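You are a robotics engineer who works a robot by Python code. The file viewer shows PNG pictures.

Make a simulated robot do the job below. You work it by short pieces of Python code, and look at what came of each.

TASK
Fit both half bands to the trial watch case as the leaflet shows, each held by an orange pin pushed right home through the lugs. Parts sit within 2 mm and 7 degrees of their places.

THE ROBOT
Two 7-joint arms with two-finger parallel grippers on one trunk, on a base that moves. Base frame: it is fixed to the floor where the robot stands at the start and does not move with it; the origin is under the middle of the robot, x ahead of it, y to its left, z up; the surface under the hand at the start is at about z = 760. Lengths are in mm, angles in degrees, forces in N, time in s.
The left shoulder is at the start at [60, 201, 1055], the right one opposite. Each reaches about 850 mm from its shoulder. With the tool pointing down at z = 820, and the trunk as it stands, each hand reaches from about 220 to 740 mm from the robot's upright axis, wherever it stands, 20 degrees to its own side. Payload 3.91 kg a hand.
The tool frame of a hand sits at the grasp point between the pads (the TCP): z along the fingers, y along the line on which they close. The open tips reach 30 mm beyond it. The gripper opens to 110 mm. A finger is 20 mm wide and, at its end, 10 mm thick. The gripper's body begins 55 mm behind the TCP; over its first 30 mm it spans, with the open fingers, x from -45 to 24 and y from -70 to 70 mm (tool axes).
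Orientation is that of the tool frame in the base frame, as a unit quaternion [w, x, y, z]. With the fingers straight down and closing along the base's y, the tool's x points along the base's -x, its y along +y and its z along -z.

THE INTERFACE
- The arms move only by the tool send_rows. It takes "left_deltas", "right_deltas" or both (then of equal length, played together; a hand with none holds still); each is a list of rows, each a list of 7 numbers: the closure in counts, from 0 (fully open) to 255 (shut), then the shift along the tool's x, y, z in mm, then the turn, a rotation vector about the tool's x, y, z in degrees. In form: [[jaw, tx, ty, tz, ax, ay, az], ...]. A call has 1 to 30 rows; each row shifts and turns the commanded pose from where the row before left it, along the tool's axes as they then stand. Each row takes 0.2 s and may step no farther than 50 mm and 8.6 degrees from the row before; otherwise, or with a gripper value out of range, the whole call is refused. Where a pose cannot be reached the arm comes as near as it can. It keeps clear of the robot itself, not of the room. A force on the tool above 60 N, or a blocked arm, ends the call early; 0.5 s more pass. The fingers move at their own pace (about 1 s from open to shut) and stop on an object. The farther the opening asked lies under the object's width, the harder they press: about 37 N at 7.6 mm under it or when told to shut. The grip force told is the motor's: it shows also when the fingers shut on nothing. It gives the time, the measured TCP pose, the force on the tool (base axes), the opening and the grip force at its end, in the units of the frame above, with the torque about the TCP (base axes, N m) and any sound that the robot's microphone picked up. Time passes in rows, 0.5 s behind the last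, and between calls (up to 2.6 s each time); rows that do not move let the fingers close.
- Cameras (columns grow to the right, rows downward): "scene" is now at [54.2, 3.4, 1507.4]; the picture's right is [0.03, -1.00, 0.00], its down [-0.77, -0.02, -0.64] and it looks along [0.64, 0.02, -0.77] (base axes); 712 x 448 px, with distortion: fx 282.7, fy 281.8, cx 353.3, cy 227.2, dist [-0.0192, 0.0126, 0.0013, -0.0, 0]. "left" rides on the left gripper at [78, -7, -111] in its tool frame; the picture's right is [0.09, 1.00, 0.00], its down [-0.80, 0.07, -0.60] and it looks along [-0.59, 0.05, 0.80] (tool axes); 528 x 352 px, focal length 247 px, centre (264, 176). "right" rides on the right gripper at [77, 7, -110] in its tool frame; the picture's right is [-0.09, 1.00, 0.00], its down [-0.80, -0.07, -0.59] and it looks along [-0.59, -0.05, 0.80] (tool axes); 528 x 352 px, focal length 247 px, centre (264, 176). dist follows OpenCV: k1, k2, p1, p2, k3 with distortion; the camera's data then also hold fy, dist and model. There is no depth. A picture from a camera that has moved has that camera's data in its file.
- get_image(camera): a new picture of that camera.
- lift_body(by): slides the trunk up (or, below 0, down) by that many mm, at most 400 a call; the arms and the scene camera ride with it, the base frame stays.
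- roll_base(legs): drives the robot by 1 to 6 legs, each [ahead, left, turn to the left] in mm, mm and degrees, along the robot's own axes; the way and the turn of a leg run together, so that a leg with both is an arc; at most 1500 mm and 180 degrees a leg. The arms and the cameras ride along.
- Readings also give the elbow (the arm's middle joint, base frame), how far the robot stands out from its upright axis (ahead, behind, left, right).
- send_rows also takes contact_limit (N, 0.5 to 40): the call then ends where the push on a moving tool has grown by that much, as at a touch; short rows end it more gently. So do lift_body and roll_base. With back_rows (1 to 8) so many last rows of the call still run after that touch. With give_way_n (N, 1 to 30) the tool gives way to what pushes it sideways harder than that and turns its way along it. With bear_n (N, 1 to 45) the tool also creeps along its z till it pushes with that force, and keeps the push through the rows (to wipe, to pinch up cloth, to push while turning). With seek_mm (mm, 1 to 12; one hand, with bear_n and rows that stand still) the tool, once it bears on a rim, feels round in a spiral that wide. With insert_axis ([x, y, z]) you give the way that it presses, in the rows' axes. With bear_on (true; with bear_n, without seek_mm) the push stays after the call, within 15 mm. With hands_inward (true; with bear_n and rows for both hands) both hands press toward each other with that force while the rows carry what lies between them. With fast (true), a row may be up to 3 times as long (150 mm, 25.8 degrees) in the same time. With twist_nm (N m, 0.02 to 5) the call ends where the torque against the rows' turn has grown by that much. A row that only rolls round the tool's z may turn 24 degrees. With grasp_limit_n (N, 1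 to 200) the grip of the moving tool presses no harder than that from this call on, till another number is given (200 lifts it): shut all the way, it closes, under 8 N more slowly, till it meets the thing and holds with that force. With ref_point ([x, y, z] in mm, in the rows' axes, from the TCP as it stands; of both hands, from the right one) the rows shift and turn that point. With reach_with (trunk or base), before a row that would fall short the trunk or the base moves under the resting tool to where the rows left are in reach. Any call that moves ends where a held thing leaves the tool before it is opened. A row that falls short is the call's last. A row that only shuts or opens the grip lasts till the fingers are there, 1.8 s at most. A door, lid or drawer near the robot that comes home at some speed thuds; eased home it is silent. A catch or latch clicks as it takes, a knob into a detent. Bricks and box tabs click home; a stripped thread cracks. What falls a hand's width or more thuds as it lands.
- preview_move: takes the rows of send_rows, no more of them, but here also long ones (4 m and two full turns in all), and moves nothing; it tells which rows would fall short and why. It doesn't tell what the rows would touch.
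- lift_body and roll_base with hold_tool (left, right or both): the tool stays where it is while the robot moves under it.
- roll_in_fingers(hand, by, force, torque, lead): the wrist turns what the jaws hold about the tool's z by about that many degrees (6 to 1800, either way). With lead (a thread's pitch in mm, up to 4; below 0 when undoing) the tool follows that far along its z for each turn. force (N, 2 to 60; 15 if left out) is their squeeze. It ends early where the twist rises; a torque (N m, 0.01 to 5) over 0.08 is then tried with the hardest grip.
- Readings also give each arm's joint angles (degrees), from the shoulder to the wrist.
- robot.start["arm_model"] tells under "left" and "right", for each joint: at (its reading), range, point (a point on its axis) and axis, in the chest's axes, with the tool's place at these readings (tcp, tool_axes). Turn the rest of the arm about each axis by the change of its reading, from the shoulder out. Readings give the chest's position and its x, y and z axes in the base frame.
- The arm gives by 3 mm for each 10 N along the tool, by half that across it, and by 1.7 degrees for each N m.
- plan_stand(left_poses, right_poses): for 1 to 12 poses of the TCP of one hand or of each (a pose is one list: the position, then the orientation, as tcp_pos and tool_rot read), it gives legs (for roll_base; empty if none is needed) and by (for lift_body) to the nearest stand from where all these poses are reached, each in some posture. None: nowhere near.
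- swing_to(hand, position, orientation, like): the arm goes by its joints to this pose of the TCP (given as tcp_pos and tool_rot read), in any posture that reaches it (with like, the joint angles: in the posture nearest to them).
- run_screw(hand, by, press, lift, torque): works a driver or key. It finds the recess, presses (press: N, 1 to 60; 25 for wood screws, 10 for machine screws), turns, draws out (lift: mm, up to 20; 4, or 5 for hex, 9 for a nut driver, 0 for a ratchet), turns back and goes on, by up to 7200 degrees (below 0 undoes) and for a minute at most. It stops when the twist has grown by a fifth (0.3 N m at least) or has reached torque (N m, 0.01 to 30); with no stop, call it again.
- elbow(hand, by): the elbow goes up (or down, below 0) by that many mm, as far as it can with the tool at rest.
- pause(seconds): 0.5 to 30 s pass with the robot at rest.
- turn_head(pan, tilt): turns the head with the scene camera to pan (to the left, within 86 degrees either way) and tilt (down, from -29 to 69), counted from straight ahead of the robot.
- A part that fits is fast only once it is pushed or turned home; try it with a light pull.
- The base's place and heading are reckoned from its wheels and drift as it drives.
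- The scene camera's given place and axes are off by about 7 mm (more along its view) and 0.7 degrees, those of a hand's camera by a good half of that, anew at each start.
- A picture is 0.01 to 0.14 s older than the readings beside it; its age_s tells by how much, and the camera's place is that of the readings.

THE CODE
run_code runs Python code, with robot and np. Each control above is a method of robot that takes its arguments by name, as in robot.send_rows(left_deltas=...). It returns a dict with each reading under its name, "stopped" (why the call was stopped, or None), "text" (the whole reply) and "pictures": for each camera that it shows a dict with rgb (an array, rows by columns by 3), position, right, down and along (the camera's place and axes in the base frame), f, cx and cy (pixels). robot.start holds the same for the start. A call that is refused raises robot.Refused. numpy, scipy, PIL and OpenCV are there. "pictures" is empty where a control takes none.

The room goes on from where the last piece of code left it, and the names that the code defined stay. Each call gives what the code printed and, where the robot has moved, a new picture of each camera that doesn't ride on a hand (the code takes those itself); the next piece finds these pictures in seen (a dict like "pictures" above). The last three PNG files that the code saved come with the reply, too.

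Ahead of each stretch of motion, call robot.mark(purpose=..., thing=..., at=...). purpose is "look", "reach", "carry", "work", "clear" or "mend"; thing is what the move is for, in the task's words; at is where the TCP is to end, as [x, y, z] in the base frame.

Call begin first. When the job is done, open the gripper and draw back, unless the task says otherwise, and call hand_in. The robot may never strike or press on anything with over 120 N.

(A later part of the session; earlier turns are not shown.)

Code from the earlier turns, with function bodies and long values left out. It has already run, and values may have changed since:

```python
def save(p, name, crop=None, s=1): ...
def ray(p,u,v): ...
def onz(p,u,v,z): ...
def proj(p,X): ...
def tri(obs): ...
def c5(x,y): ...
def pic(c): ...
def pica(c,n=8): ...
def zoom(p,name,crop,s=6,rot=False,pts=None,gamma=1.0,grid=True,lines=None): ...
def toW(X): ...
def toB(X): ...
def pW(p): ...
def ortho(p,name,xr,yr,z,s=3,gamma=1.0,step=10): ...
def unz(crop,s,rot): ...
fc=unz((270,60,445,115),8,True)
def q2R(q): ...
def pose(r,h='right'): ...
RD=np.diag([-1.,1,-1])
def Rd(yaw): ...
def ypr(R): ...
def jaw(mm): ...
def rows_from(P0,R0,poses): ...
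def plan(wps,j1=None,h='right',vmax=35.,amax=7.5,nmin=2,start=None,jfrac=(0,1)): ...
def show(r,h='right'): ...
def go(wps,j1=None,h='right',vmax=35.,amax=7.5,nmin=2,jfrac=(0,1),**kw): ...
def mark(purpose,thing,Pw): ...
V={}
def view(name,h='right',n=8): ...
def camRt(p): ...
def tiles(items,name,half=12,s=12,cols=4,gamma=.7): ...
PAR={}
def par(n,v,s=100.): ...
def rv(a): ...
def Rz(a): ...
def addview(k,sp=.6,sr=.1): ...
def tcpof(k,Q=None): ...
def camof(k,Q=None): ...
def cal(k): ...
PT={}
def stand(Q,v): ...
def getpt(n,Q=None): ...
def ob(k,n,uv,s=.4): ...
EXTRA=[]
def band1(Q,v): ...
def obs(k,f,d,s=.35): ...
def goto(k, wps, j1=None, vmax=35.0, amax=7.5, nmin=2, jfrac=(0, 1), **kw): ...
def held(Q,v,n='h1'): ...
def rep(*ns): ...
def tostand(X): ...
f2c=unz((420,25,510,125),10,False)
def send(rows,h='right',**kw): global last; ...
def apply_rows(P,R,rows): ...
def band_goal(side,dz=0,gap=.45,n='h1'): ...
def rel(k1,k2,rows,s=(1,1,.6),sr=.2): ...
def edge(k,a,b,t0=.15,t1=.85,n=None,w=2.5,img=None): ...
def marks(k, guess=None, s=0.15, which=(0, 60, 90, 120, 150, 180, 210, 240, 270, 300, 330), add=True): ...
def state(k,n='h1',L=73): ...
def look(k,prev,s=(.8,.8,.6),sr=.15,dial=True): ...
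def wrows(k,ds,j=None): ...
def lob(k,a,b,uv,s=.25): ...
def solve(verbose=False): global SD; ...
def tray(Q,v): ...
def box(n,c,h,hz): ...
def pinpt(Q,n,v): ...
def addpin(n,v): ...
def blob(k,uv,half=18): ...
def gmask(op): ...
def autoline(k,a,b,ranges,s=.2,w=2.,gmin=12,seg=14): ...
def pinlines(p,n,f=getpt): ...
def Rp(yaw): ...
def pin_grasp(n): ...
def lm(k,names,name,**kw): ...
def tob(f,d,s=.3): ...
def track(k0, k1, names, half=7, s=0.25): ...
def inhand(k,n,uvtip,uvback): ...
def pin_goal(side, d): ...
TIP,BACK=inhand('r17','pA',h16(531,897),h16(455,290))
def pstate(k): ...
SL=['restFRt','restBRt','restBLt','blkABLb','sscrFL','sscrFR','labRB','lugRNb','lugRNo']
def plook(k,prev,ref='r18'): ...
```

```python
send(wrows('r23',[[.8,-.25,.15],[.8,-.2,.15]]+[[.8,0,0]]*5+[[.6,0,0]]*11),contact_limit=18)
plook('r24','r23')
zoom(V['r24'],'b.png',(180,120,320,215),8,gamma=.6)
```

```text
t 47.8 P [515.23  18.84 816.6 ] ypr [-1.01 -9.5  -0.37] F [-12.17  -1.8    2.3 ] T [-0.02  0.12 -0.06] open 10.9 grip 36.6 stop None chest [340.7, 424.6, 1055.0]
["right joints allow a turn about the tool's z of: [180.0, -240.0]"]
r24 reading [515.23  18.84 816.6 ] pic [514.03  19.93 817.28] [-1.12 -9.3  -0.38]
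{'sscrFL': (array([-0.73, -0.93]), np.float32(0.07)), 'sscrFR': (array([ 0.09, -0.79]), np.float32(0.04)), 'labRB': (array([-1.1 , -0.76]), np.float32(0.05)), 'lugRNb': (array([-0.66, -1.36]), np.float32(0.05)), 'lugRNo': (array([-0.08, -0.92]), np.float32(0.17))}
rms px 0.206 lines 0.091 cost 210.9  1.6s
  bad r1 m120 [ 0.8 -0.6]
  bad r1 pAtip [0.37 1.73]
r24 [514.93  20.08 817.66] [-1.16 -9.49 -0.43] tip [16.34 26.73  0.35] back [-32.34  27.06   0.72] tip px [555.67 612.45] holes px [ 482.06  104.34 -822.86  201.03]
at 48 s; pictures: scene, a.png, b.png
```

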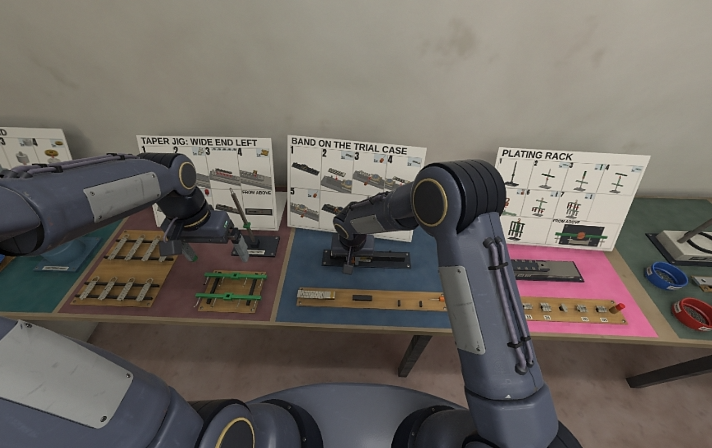

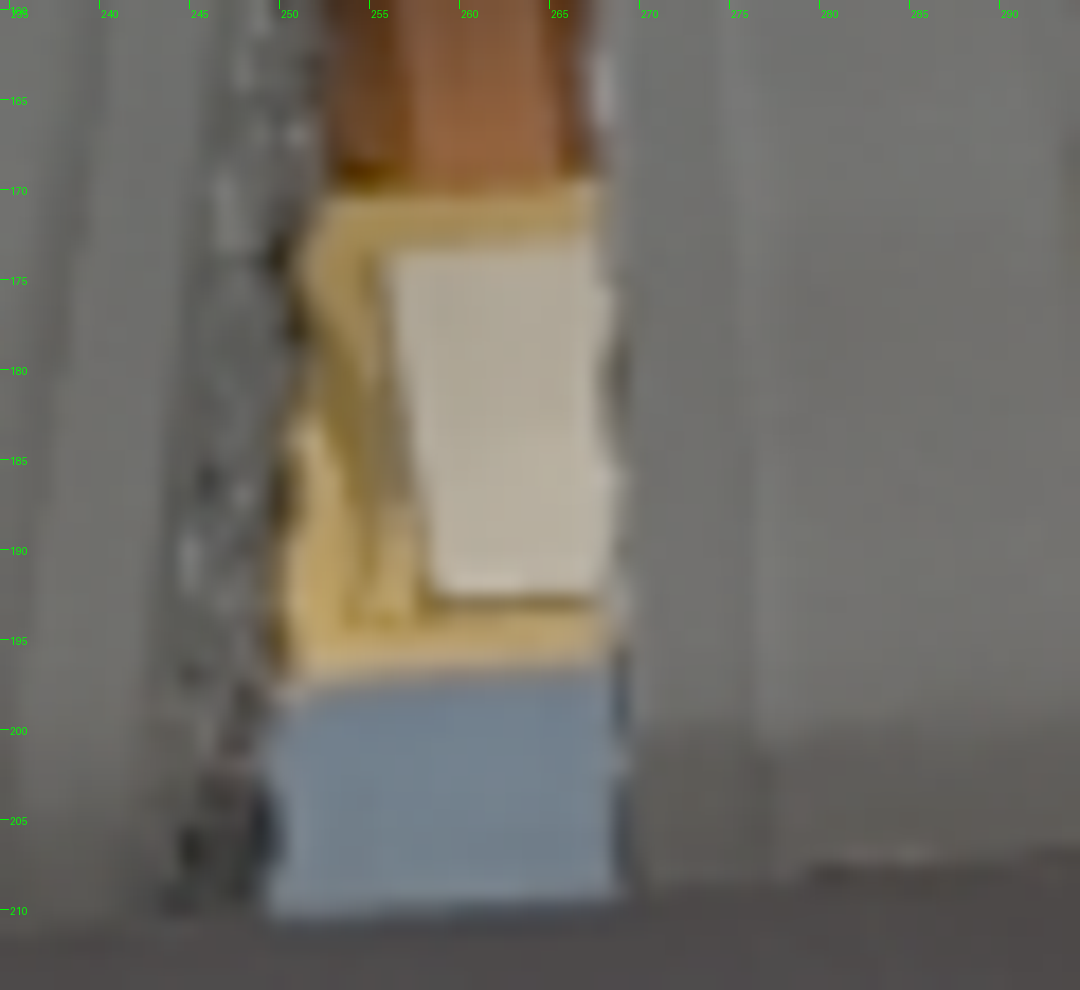

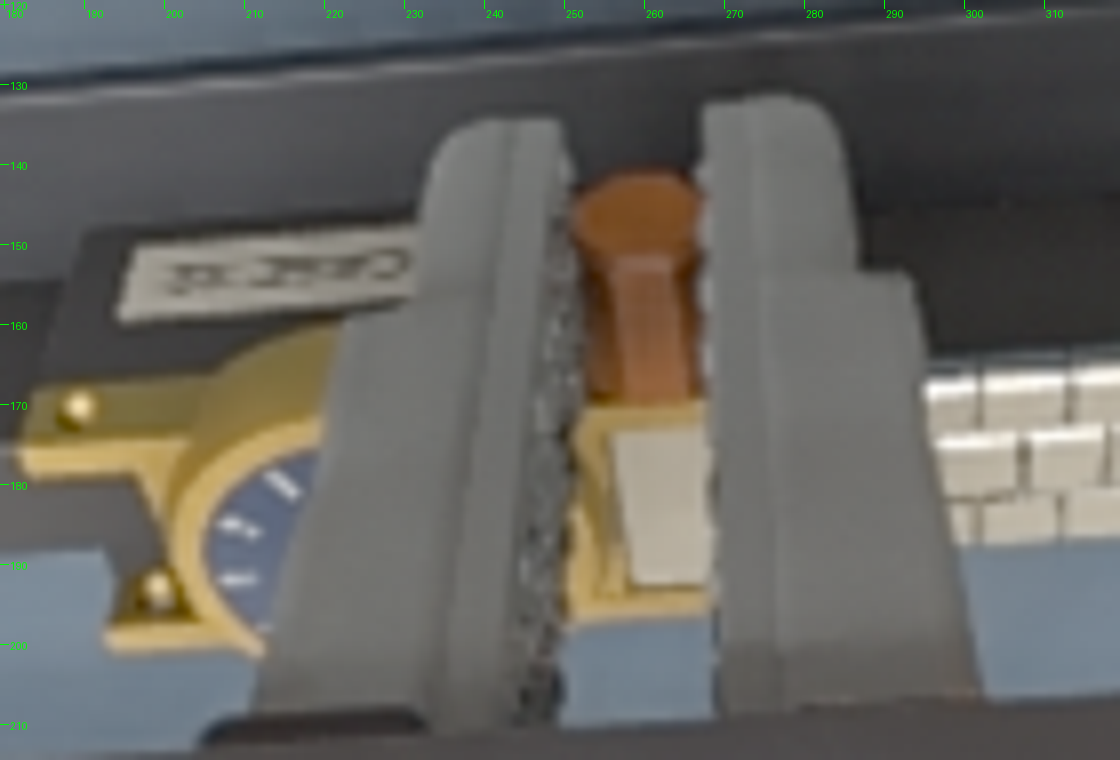

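```python
EXTRA.pop()   # the arm gave way under load, so the last step is no measure of the pose
send(wrows('r24',[[.6,0,0]]*8),contact_limit=14)
p=view('r25');addview('r25',[1.3,1.3,.7],.13)
def vprof(k,u0,u1,v0,v1,ch=0):
    return V[k]['rgb'][v0:v1,u0:u1,ch].astype(float).mean(1)
def vedge(k,u0,u1,v0,v1,ch=0,sign=1):
    pr=vprof(k,u0,u1,v0,v1,ch);g=sign*np.diff(pr);i=g.argmax();lo,hi=max(i-2,0),min(i+3,len(g));w=np.clip(g[lo:hi],0,None);return v0+.5+(w*np.arange(lo,hi)).sum()/w.sum()
for k in ('r24','r25'):
    print(k,'lug/band',vedge(k,258,266,170,177,2),'far lug',vedge(k,256,266,193,200,2),'head back',vedge(k,257,263,138,146,0))
zoom(p,'a.png',(235,160,295,215),18,gamma=.6)
```

```text
t 49.6 P [515.67  18.91 816.7 ] ypr [-0.98 -8.59 -0.54] F [-21.08  -3.82   2.1 ] T [-0.05  0.36 -0.04] open 10.9 grip 37.0 stop None chest [339.2, 425.5, 1055.7]
["right joints allow a turn about the tool's z of: [180.0, -240.0]"]
r25 reading [515.67  18.91 816.7 ] pic [514.32  19.72 818.12] [-1.13 -8.56 -0.65]
r24 lug/band 173.32822085889572 far lug 195.34759916492692 head back 141.35507246376812
r25 lug/band 173.38683127572017 far lug 195.10204081632654 head back 141.3235294117647
at 50 s; pictures: scene, a.png
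```

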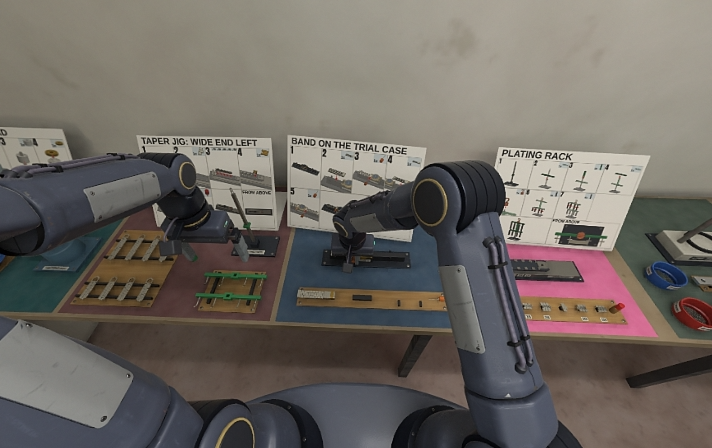

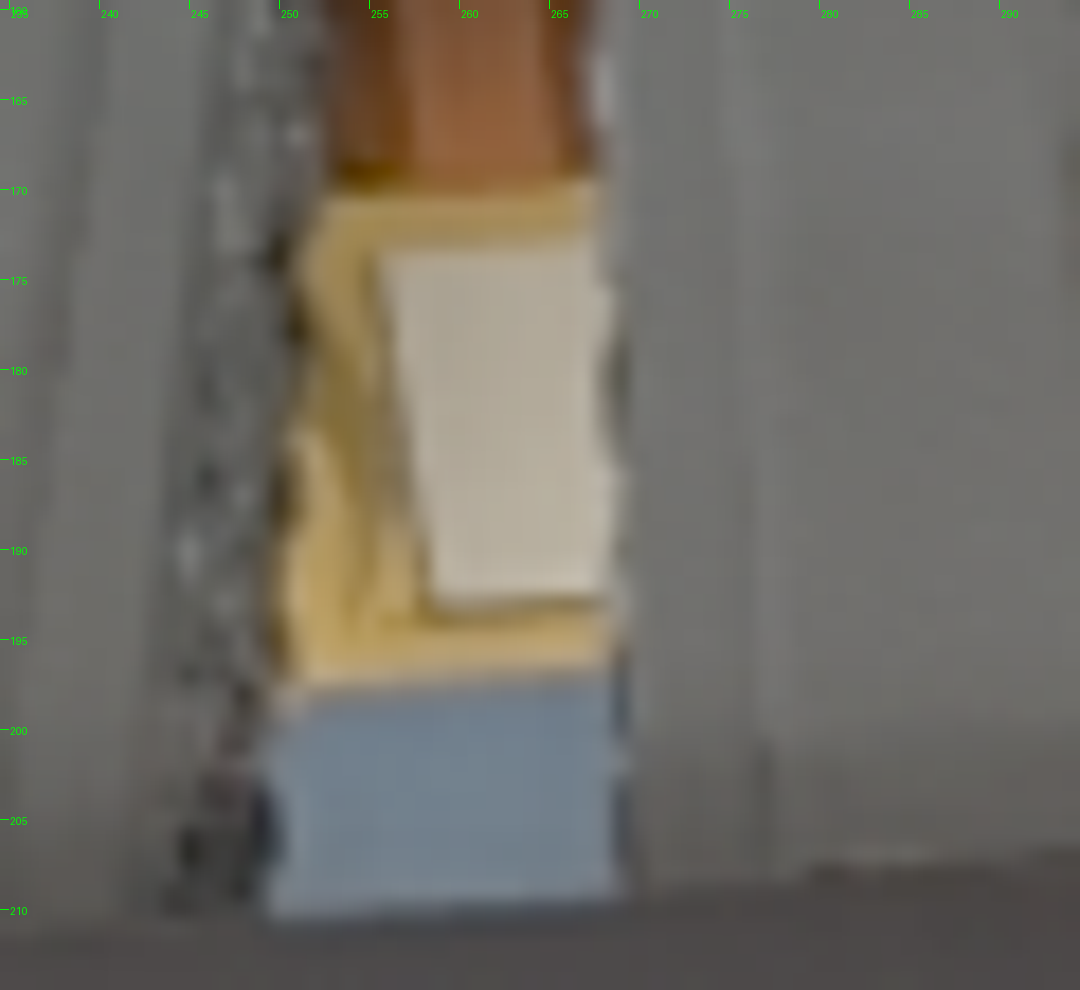

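```python
send(wrows('r24',[[-2,0,0]]*4+[[-1.2,0,0]]*3+[[0,0,0]]*3))
p=view('r26')
for k in ('r25','r26'):
    print(k,'lug/band',vedge(k,258,266,170,177,2),'head back',vedge(k,257,263,138,146,0))
zoom(p,'a.png',(235,160,295,215),18,gamma=.6)
```

```text
t 52.1 P [512.4  20.  817.8] ypr [-1.   -9.83 -0.27] F [ 0.53  0.63 -0.7 ] T [0.02 0.01 0.  ] open 10.9 grip 37.0 stop None chest [342.9, 424.5, 1055.9]
["right joints allow a turn about the tool's z of: [180.0, -240.0]"]
r25 lug/band 173.38683127572017 head back 141.3235294117647
r26 lug/band 175.1398104265403 head back 141.27678571428572
at 52 s; pictures: scene, a.png
```

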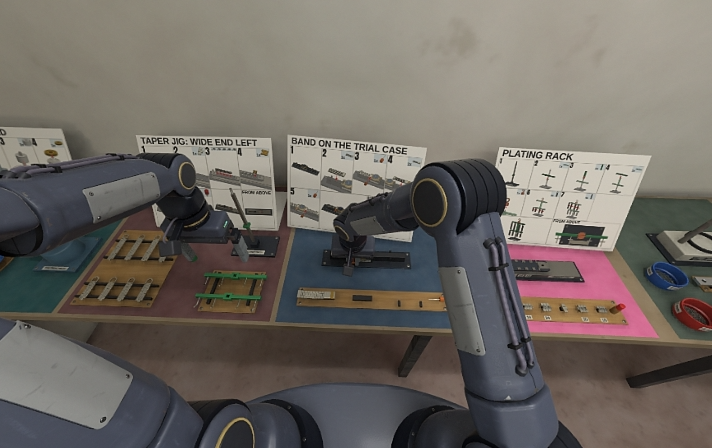

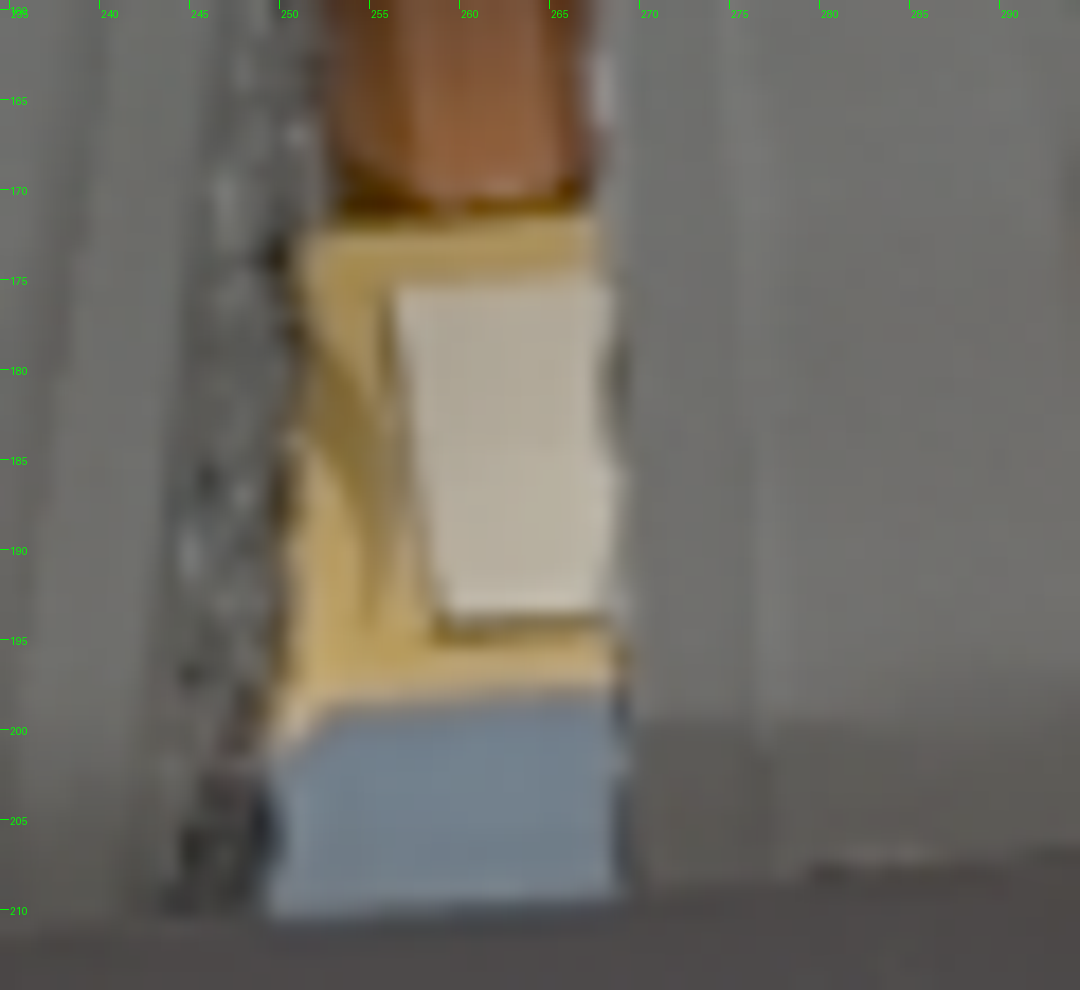

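```python
HEAD=[float(x) for x in BACK+(TIP-BACK)*18/48.5]
rows=wrows('r24',[[1,0,0]]*2+[[1.3,-.05,0]]*11+[[0,0,0]]*2)
for r_ in rows[2:13]: r_[5]=-.15
send(rows,ref_point=HEAD,contact_limit=36)
PRESS=rows
p=view('r27');addview('r27',[1.3,1.3,.7],.13)
for k in ('r25','r27'):
    print(k,'lug/band',vedge(k,258,266,170,177,2),'head back',vedge(k,257,263,138,146,0))
zoom(p,'a.png',(235,160,295,215),18,gamma=.6)
zoom(p,'b.png',(180,120,320,215),8,gamma=.6)
track('r18','r25',SL,half=5);track('r18','r27',SL,half=5);solve()
for k in ('r24','r25','r27'): pstate(k)
```

```text
t 55.3 P [515.1   19.86 816.6 ] ypr [-1.03 -9.57 -0.6 ] F [-29.7   -0.81   3.8 ] T [-0.06  0.63  0.  ] open 10.9 grip 37.4 stop None chest [339.1, 425.7, 1055.8]
["right joints allow a turn about the tool's z of: [180.0, -240.0]"]
r27 reading [515.1   19.86 816.6 ] pic [514.17  19.37 818.94] [-0.96 -9.62 -0.59]
r25 lug/band 173.38683127572017 head back 141.3235294117647
r27 lug/band 173.46145610278373 head back 141.24850299401197
{'sscrFL': (array([-0.87, -0.75]), np.float32(0.04)), 'sscrFR': (array([-0.52, -0.43]), np.float32(0.04)), 'labRB': (array([-1.15, -0.99]), np.float32(0.05)), 'lugRNb': (array([-1.1 , -0.98]), np.float32(0.06)), 'lugRNo': (array([-0.64, -0.75]), np.float32(0.18))}
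{'sscrFL': (array([0.59, 0.1 ]), np.float32(0.06)), 'sscrFR': (array([-0.04,  0.51]), np.float32(0.05)), 'labRB': (array([-0.58,  0.17]), np.float32(0.03)), 'lugRNb': (array([-0.3 ,  0.21]), np.float32(0.04)), 'lugRNo': (array([0.11, 0.71]), np.float32(0.16))}
rms px 0.204 lines 0.091 cost 192.1  1.7s
  bad r1 m120 [ 0.8 -0.6]
  bad r1 pAtip [0.37 1.73]
r24 [514.86  20.06 817.75] [-1.11 -9.36 -0.43] tip [16.27 26.76  0.24] back [-32.4   27.05   0.72] tip px [555.3 611.4] holes px [ 481.35  105.12 -823.25  200.86]
r25 [515.27  20.09 818.14] [-1.11 -8.57 -0.62] tip [16.31 26.7  -0.06] back [-32.35  27.     1.1 ] tip px [555.3 611.4] holes px [ 482.77  101.95 -820.44  194.45]
r27 [514.72  19.53 817.67] [-1.06 -9.6  -0.63] tip [16.25 26.18  0.36] back [-32.43  26.43   0.64] tip px [555.3 611.4] holes px [ 496.71  104.43 -807.81  196.03]
at 55 s; pictures: scene, a.png, b.png
```

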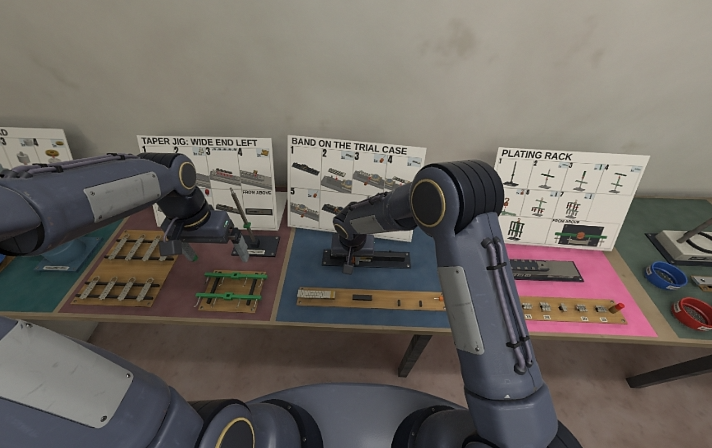

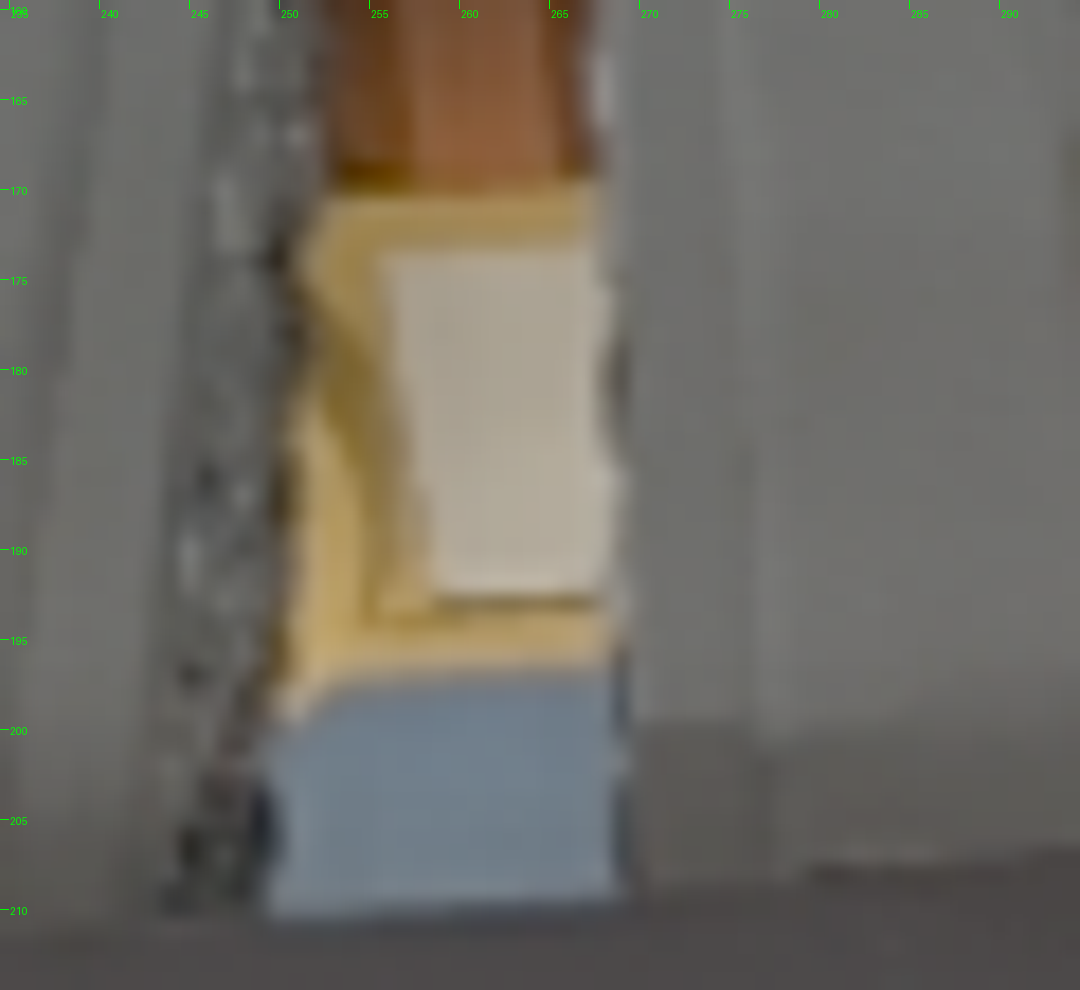

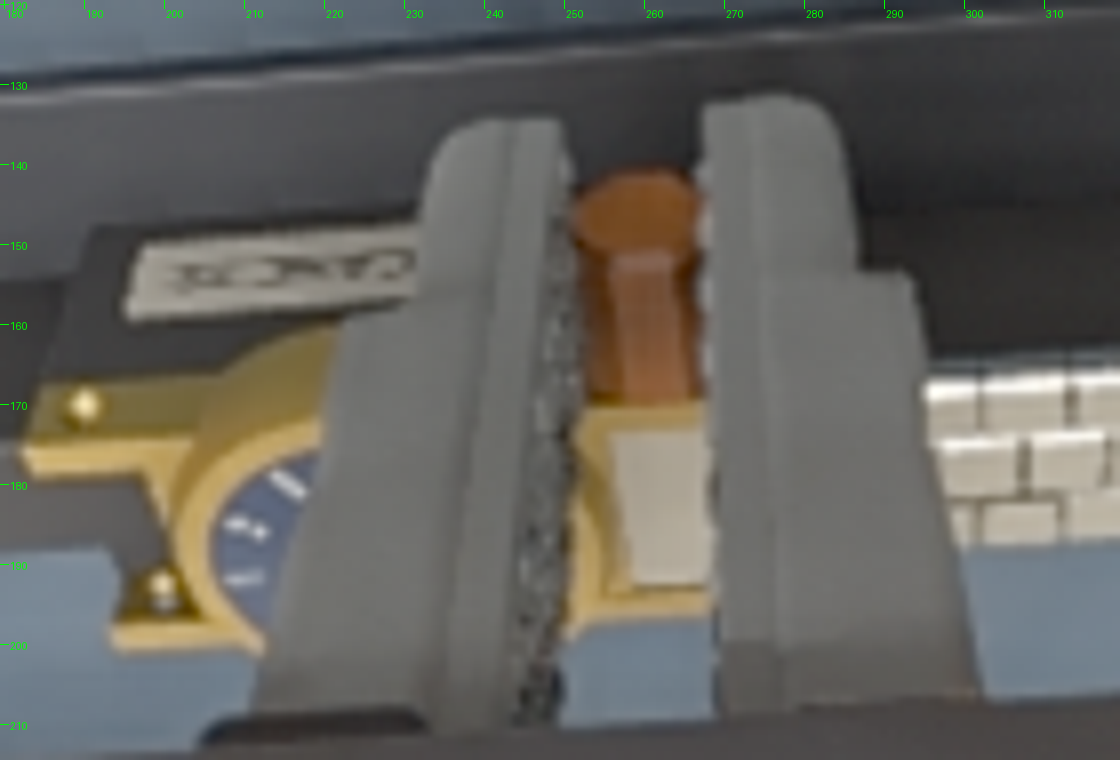

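```python
rows=wrows('r24',[[-13.3/6,.05,0]]*6+[[0,0,0]]*2)
for r_ in rows[:6]: r_[5]=1.65/6
send(rows,ref_point=HEAD)
p=view('r28');addview('r28',[1.3,1.3,.7],.13)
print('lug/band',vedge('r28',258,266,170,177,2),'head back',vedge('r28',257,263,138,146,0))
track('r18','r28',SL,half=5);solve();pstate('r28')
zoom(V['r18'],'a.png',(330,0,528,60),7,gamma=.8)
zoom(V['r7'],'b.png',(380,115,460,215),10,gamma=.8)
for z in (775,777):
    print([onz(cal('r1'),*fc(*xy),z) for xy in [(122,152),(84,279),(702,112),(688,228)]])
```

```text
t 57.0 P [515.06  19.58 816.8 ] ypr [-0.85 -9.43 -0.14] F [-3.82  1.18 -1.  ] T [-0.01  0.14 -0.01] open 10.9 grip 36.9 stop None chest [342.6, 425.1, 1054.7]
["right joints allow a turn about the tool's z of: [180.0, -240.0]"]
r28 reading [515.06  19.58 816.8 ] pic [514.79  19.64 818.32] [-0.94 -9.65 -0.18]
lug/band 173.366090712743 head back 141.24474474474474
{'sscrFL': (array([1.07, 0.06]), np.float32(0.08)), 'sscrFR': (array([0.96, 0.18]), np.float32(0.04)), 'labRB': (array([0.35, 0.02]), np.float32(0.03)), 'lugRNb': (array([0.64, 0.  ]), np.float32(0.05)), 'lugRNo': (array([1.07, 0.09]), np.float32(0.19))}
rms px 0.204 lines 0.091 cost 192.5  1.3s
  bad r1 m120 [ 0.8 -0.6]
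  bad r1 pAtip [0.37 1.73]
r28 [514.91  19.11 817.71] [-0.95 -9.57 -0.2 ] tip [16.42 26.02  0.38] back [-32.25  26.18   0.69] tip px [555.28 611.34] holes px [ 501.67  100.17 -806.35  196.83]
[array([429.02, 173.84, 775.  ]), array([406.37, 173.77, 775.  ]), array([426.58,  68.82, 775.  ]), array([405.3 ,  68.63, 775.  ])]
[array([428.23, 172.58, 777.  ]), array([405.71, 172.51, 777.  ]), array([425.81,  68.13, 777.  ]), array([404.64,  67.95, 777.  ])]
at 57 s; pictures: scene, a.png, b.png
```

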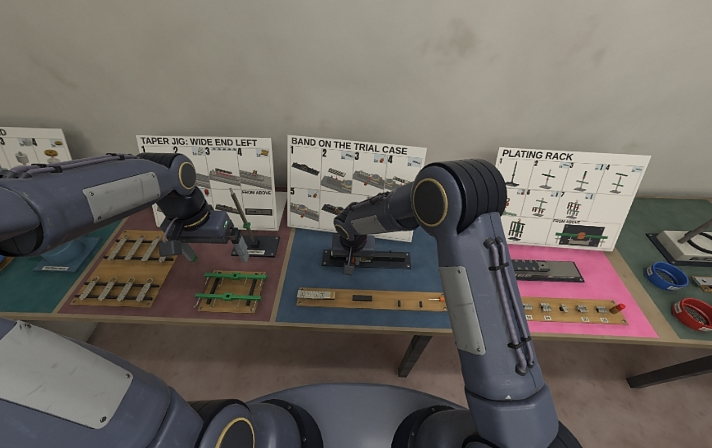

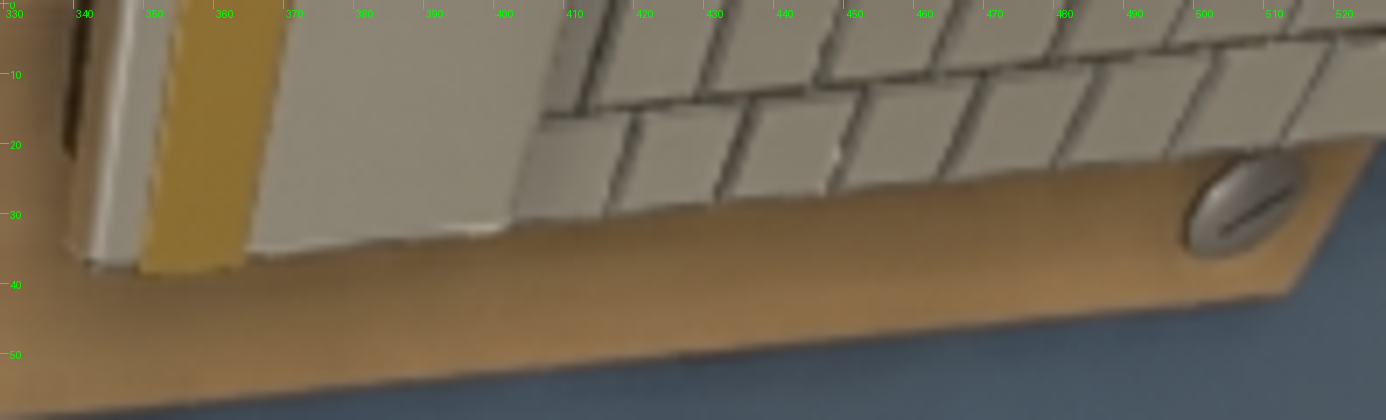

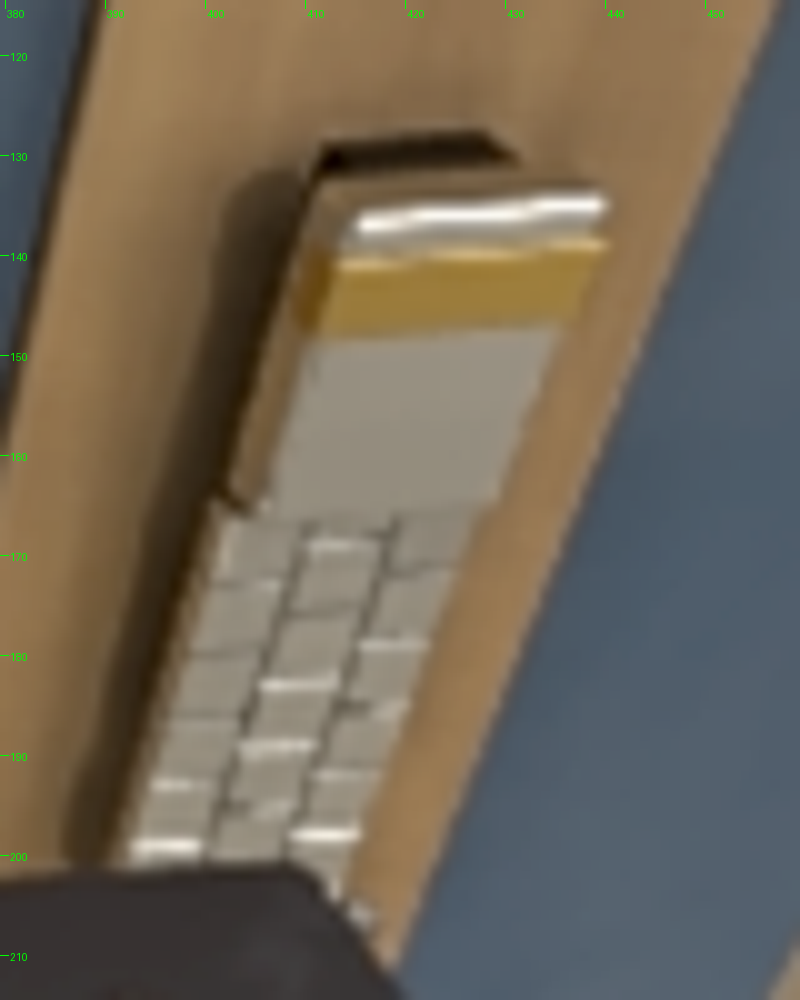

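```python
P0,R0=tcpof('r28')
mark('clear','orange pin',P0+[-2,0,24])
send(wrows('r28',[[-.9,.2,0],[0,0,0]])+[[jaw(18),0,0,0,0,0,0]])
p=view('r29');addview('r29',[1.3,1.3,.7],.13);track('r18','r29',SL,half=5);solve();pstate('r29')
zoom(p,'a.png',(180,120,320,215),8,gamma=.6)
P0,R0=tcpof('r29')
rows=plan([(P0+[-1,0,22],R0),([468,72,840],Rz(-46)@rv([0,-5,0])@RD),([416.5,134.5,816],Rd(-91))],jaw(36),'right',14,8,2,(P0,R0),(.25,1))
print(len(rows),robot.preview_move(right_deltas=rows)['text'])
print([(apply_rows(P0,R0,rows[:i+1])[0].round(1),round(rows[i][0])) for i in range(6)])
```

```text
t 58.1 P [517.04  18.55 818.2 ] ypr [-0.84 -9.64 -0.07] F [-0.43  1.79 -2.  ] T [0.09 0.04 0.  ] open 17.6 grip 0.1 stop None chest [342.7, 425.2, 1054.7]
["right joints allow a turn about the tool's z of: [180.0, -240.0]"]
r29 reading [517.04  18.55 818.2 ] pic [513.64  18.99 818.07] [-0.84 -9.68 -0.12]
{'sscrFL': (array([-0.76, -0.36]), np.float32(0.09)), 'sscrFR': (array([-0.34, -0.12]), np.float32(0.04)), 'labRB': (array([-1.12, -0.05]), np.float32(0.05)), 'lugRNb': (array([-0.88, -0.56]), np.float32(0.03)), 'lugRNo': (array([-0.46, -0.07]), np.float32(0.18))}
rms px 0.203 lines 0.091 cost 193.7  1.3s
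  bad r1 m120 [ 0.81 -0.6 ]
  bad r1 pAtip [0.37 1.73]
r29 [515.03  19.45 818.41] [-0.89 -9.65 -0.12] tip [16.59 26.47  1.17] back [-32.09  26.57   1.41] tip px [555.24 611.37] holes px [ 490.62   85.06 -814.93  181.92]
15 every row is in reach
[(array([514.9,  19.4, 827.1]), 213), (array([514.2,  19.4, 840.1]), 213), (array([511.8,  21.3, 840.4]), 213), (array([505.9,  27.7, 840.4]), 172), (array([497.6,  37.2, 840.3]), 172), (array([487.9,  48.5, 840.2]), 172)]
at 58 s; pictures: scene, a.png
```

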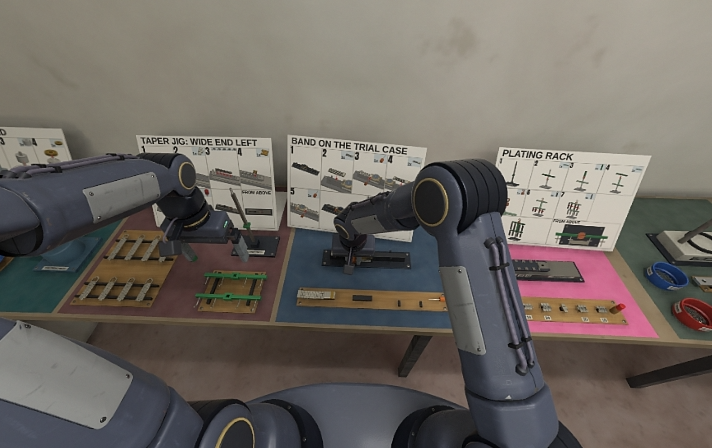

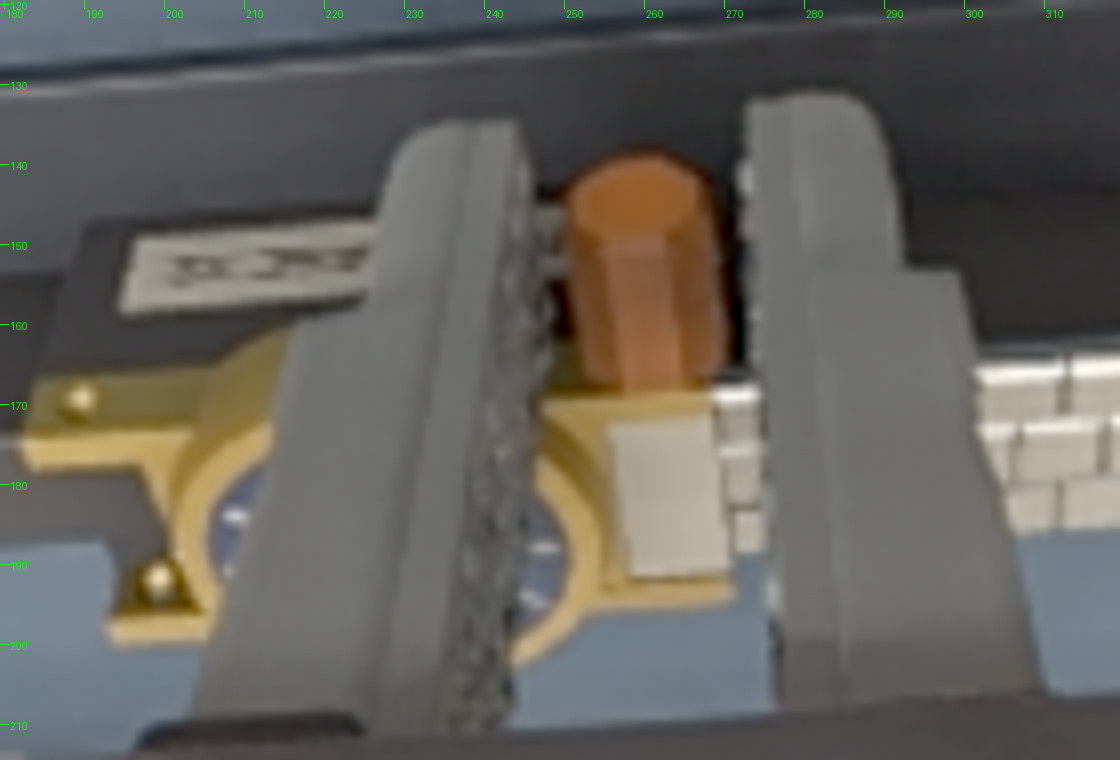

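```python
mark('reach','clasp half band',[416.5,134.5,798])
rows=plan([(P0+[-2,0,20],R0),([468,72,846],Rz(-46)@rv([0,-5,0])@RD),([416.5,134.5,814],Rd(-91))],jaw(36),'right',11,8,2,(P0,R0),(.28,1))
send(rows)
p=look('r30','r29',(1.5,1.5,1),.3,dial=False);p=cal('r30')
zoom(p,'a.png',(0,0,528,352),2,pts=proj(p,[getpt(n) for n in PT if not n.startswith(('f','b1','pA'))]),grid=False,gamma=.8)
zoom(p,'b.png',(200,70,330,215),7,gamma=.8)
zoom(p,'c.png',(370,130,528,250),7,gamma=.7)
```

```text
t 62.1 P [417.27 134.44 813.7 ] ypr [-91.28  -0.46  -0.11] F [ 0.07 -0.44  0.5 ] T [0.01 0.01 0.01] open 36.0 grip 0.0 stop None chest [342.0, 423.8, 1054.3]
["right joints allow a turn about the tool's z of: [70.0, -350.0]"]
r30 reading [417.27 134.44 813.7 ] pic [416.39 135.76 814.06] [-91.44  -0.52  -0.1 ]
at 62 s; pictures: scene, a.png, b.png, c.png
```

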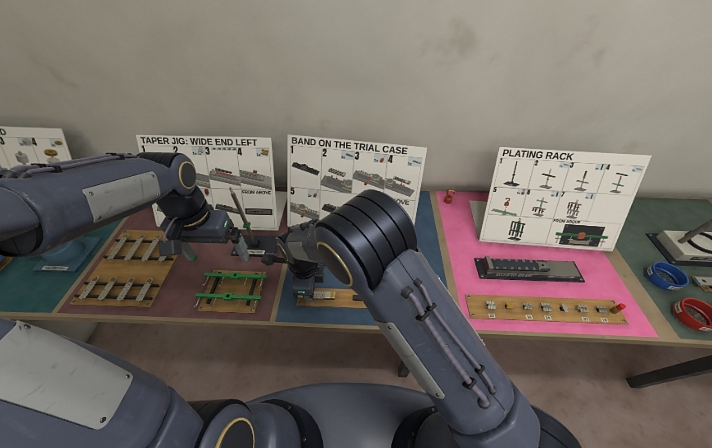

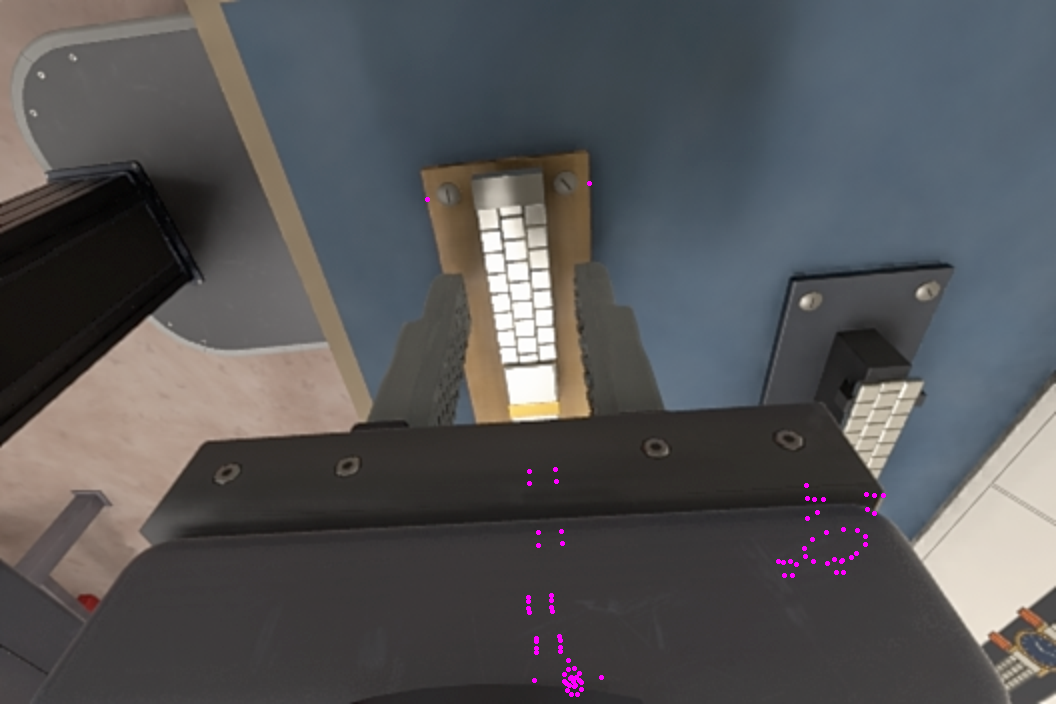

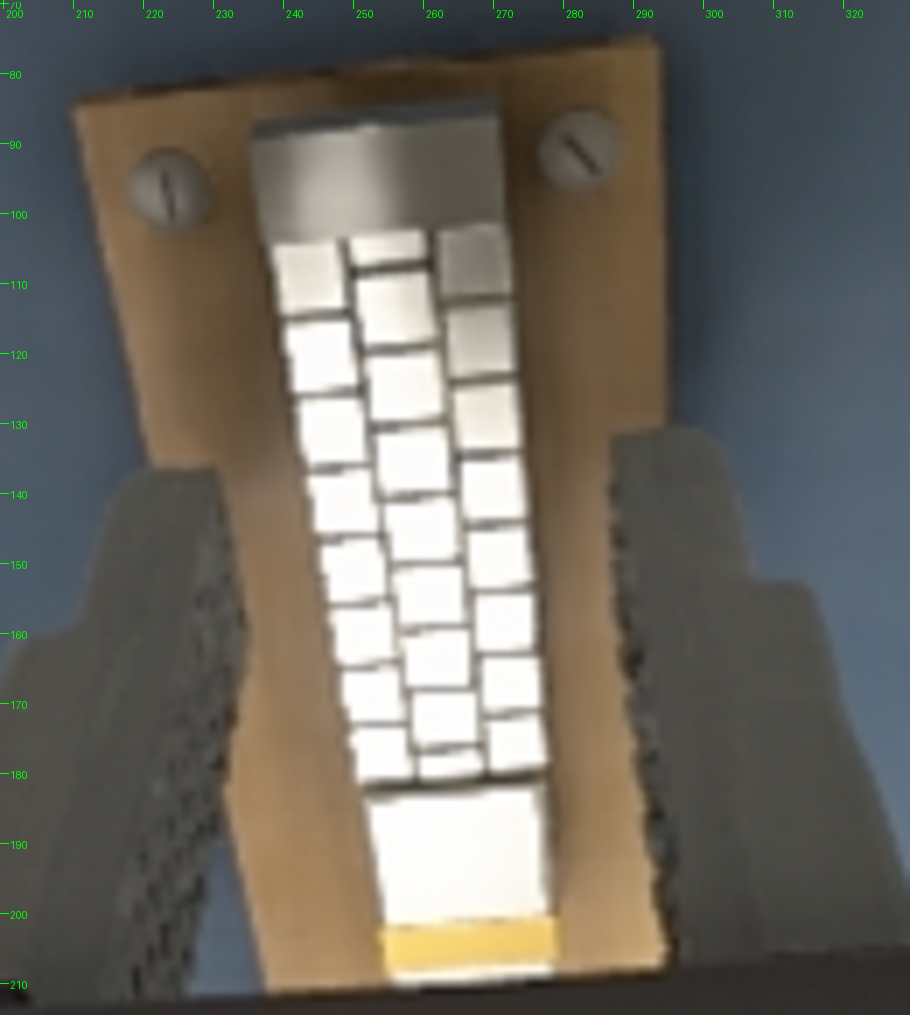

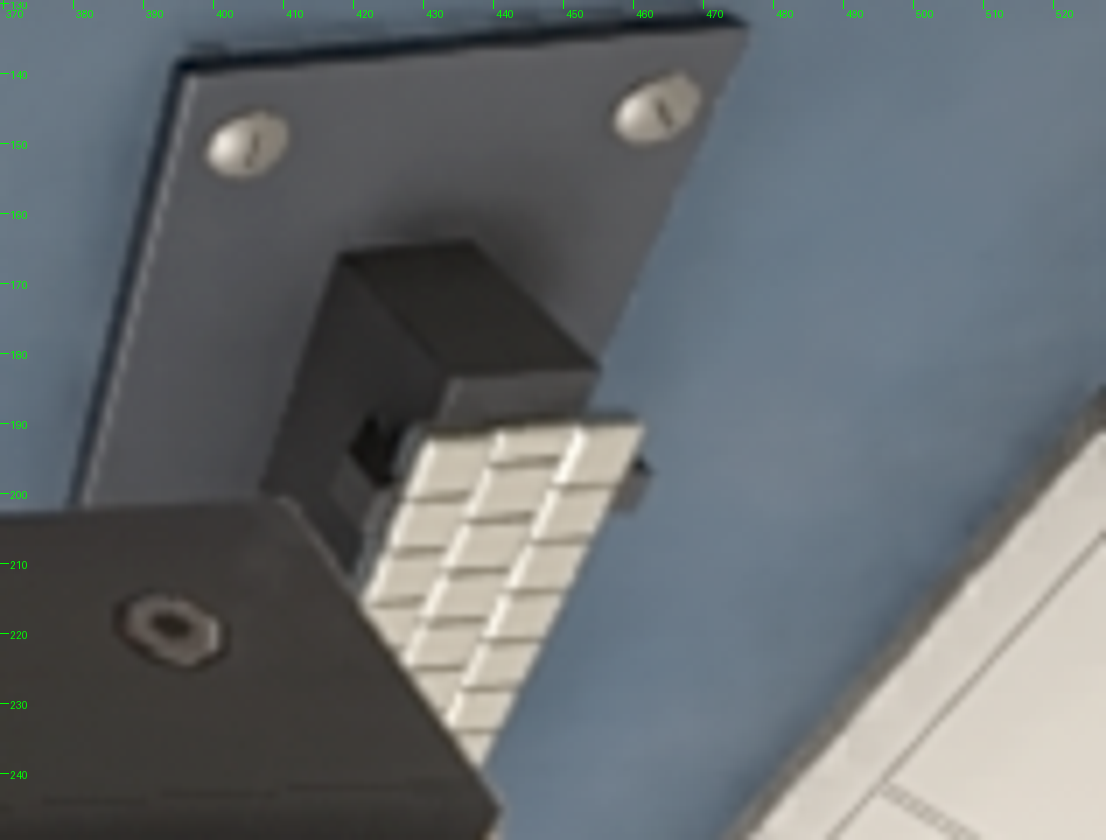

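```python
k1=unz((200,70,330,215),7,False);k2=unz((370,130,528,250),7,False);k3=unz((330,0,528,60),7,False)
obs('r30',k1,dict(trayFL=(72,108),trayBL=(660,43),tscrFL=(167,189),tscrBL=(579,150)),.3)
obs('r30',k2,dict(sscrFL=(247,145),sscrBL=(657,109)),.3)
ob('r2','sscrBL',f2c(576,552),.3)
obs('r18',k3,dict(trayBL=(1290,291),tscrBL=(1245,205)),.5)
obs('r1',fc,dict(trayFL=(93,406),trayBL=(182,98),tscrFL=(153,355)),.4)
solve();autoline('r30','trayFL','trayFR',[(.01,.97)],.3);autoline('r30','trayBL','trayBR',[(.01,.72)],.3);solve();rep('tray','st','b1','mt','h1')
P,R=tcpof('r30');print(P,ypr(R))
zb=PAR['tray'][2]+15.5
c=[onz(cal('r30'),*k1(*xy),zb) for xy in [(250,140),(498,115),(358,783),(548,769)]];print(c)
E=(c[0]+c[1])/2;T=(c[2]+c[3])/2;yaw2=np.degrees(np.arctan2(-(E-T)[0],(E-T)[1]));print(E,T,yaw2,np.linalg.norm(c[0]-c[1]))
state('r12')
```

```text
rms px 0.202 lines 0.091 cost 199.2  4.7s
  bad r1 pAtip [0.37 1.73]
r30 trayFL trayFR [0.13]
r30 trayBL trayBR [-0.09]
rms px 0.202 lines 0.091 cost 199.3  0.9s
  bad r1 pAtip [0.37 1.73]
tray [412.81 -35.69 762.22  -0.81] +- [0.36 0.37 1.06 0.12]
st [548.36  -7.68 790.93  -0.82] +- [0.36 0.31 1.05 0.12]
b1 [413.79  29.31 775.53  -0.89] +- [0.34 0.36 1.23 0.16]
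mt [ 6.76  2.65 -6.68] +- [0.4  0.25 1.  ]
h1 [35.93 -0.33 21.76] +- [0.42 0.17 1.23]
[416.8  134.91 813.91] [-91.37  -0.46  -0.1 ]
[array([406.32, 173.39, 777.72]), array([428.07, 173.06, 777.72]), array([405.59, 101.83, 777.72]), array([426.87, 101.3 , 777.72])]
[417.19 173.23 777.72] [416.23 101.56 777.72] -0.7715288932936556 21.751601503798586
r12 [549.37  51.1  815.24] [89.23  0.51  0.33] end [ 0.34 22.98  2.34] tail [ 0.03 95.98  2.52]
at 62 s; pictures: none, as the robot has not moved
```

```python
G=E+Rz(yaw2)@[0,-38,0];G[2]=798
mark('reach','clasp half band',G)
rows=plan([(G,Rd(-90+yaw2))],jaw(31),'right',8,7,3,tcpof('r30'))
send(rows+[[jaw(31),0,0,0,0,0,0],[255,0,0,0,0,0,0]],grasp_limit_n=30)
p=look('r31','r30',dial=False)
track('r30','r31',['trayFL','trayBL','tscrFL','tscrBL','sscrFL','sscrBL'],half=7);solve()
P,R=tcpof('r31');print(P,ypr(R))
zoom(p,'a.png',(200,80,330,215),8,gamma=.8)
```

```text
t 64.2 P [415.85 135.88 796.7 ] ypr [-90.87   0.1    0.05] F [-0.21  0.46  2.1 ] T [ 0.01 -0.    0.  ] open 21.3 grip 29.2 stop None chest [342.0, 423.9, 1054.3]
["right joints allow a turn about the tool's z of: [70.0, -340.0]"]
r31 reading [415.85 135.88 796.7 ] pic [416.39 137.93 797.52] [-90.91   0.23   0.08]
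{'trayFL': (array([-0.63, -2.6 ]), np.float32(0.02)), 'trayBL': (array([-0.45, -1.98]), np.float32(0.05)), 'tscrFL': (array([-0.41, -2.33]), np.float32(0.12)), 'tscrBL': (array([-0.88, -2.51]), np.float32(0.18)), 'sscrFL': (array([-0.57, -1.99]), np.float32(0.01)), 'sscrBL': (array([-0.46, -1.85]), np.float32(0.03))}
rms px 0.202 lines 0.091 cost 202.1  2.5s
  bad r1 pAtip [0.38 1.73]
[416.31 136.14 797.84] [-90.84   0.1    0.03]
at 64 s; pictures: scene, a.png
```

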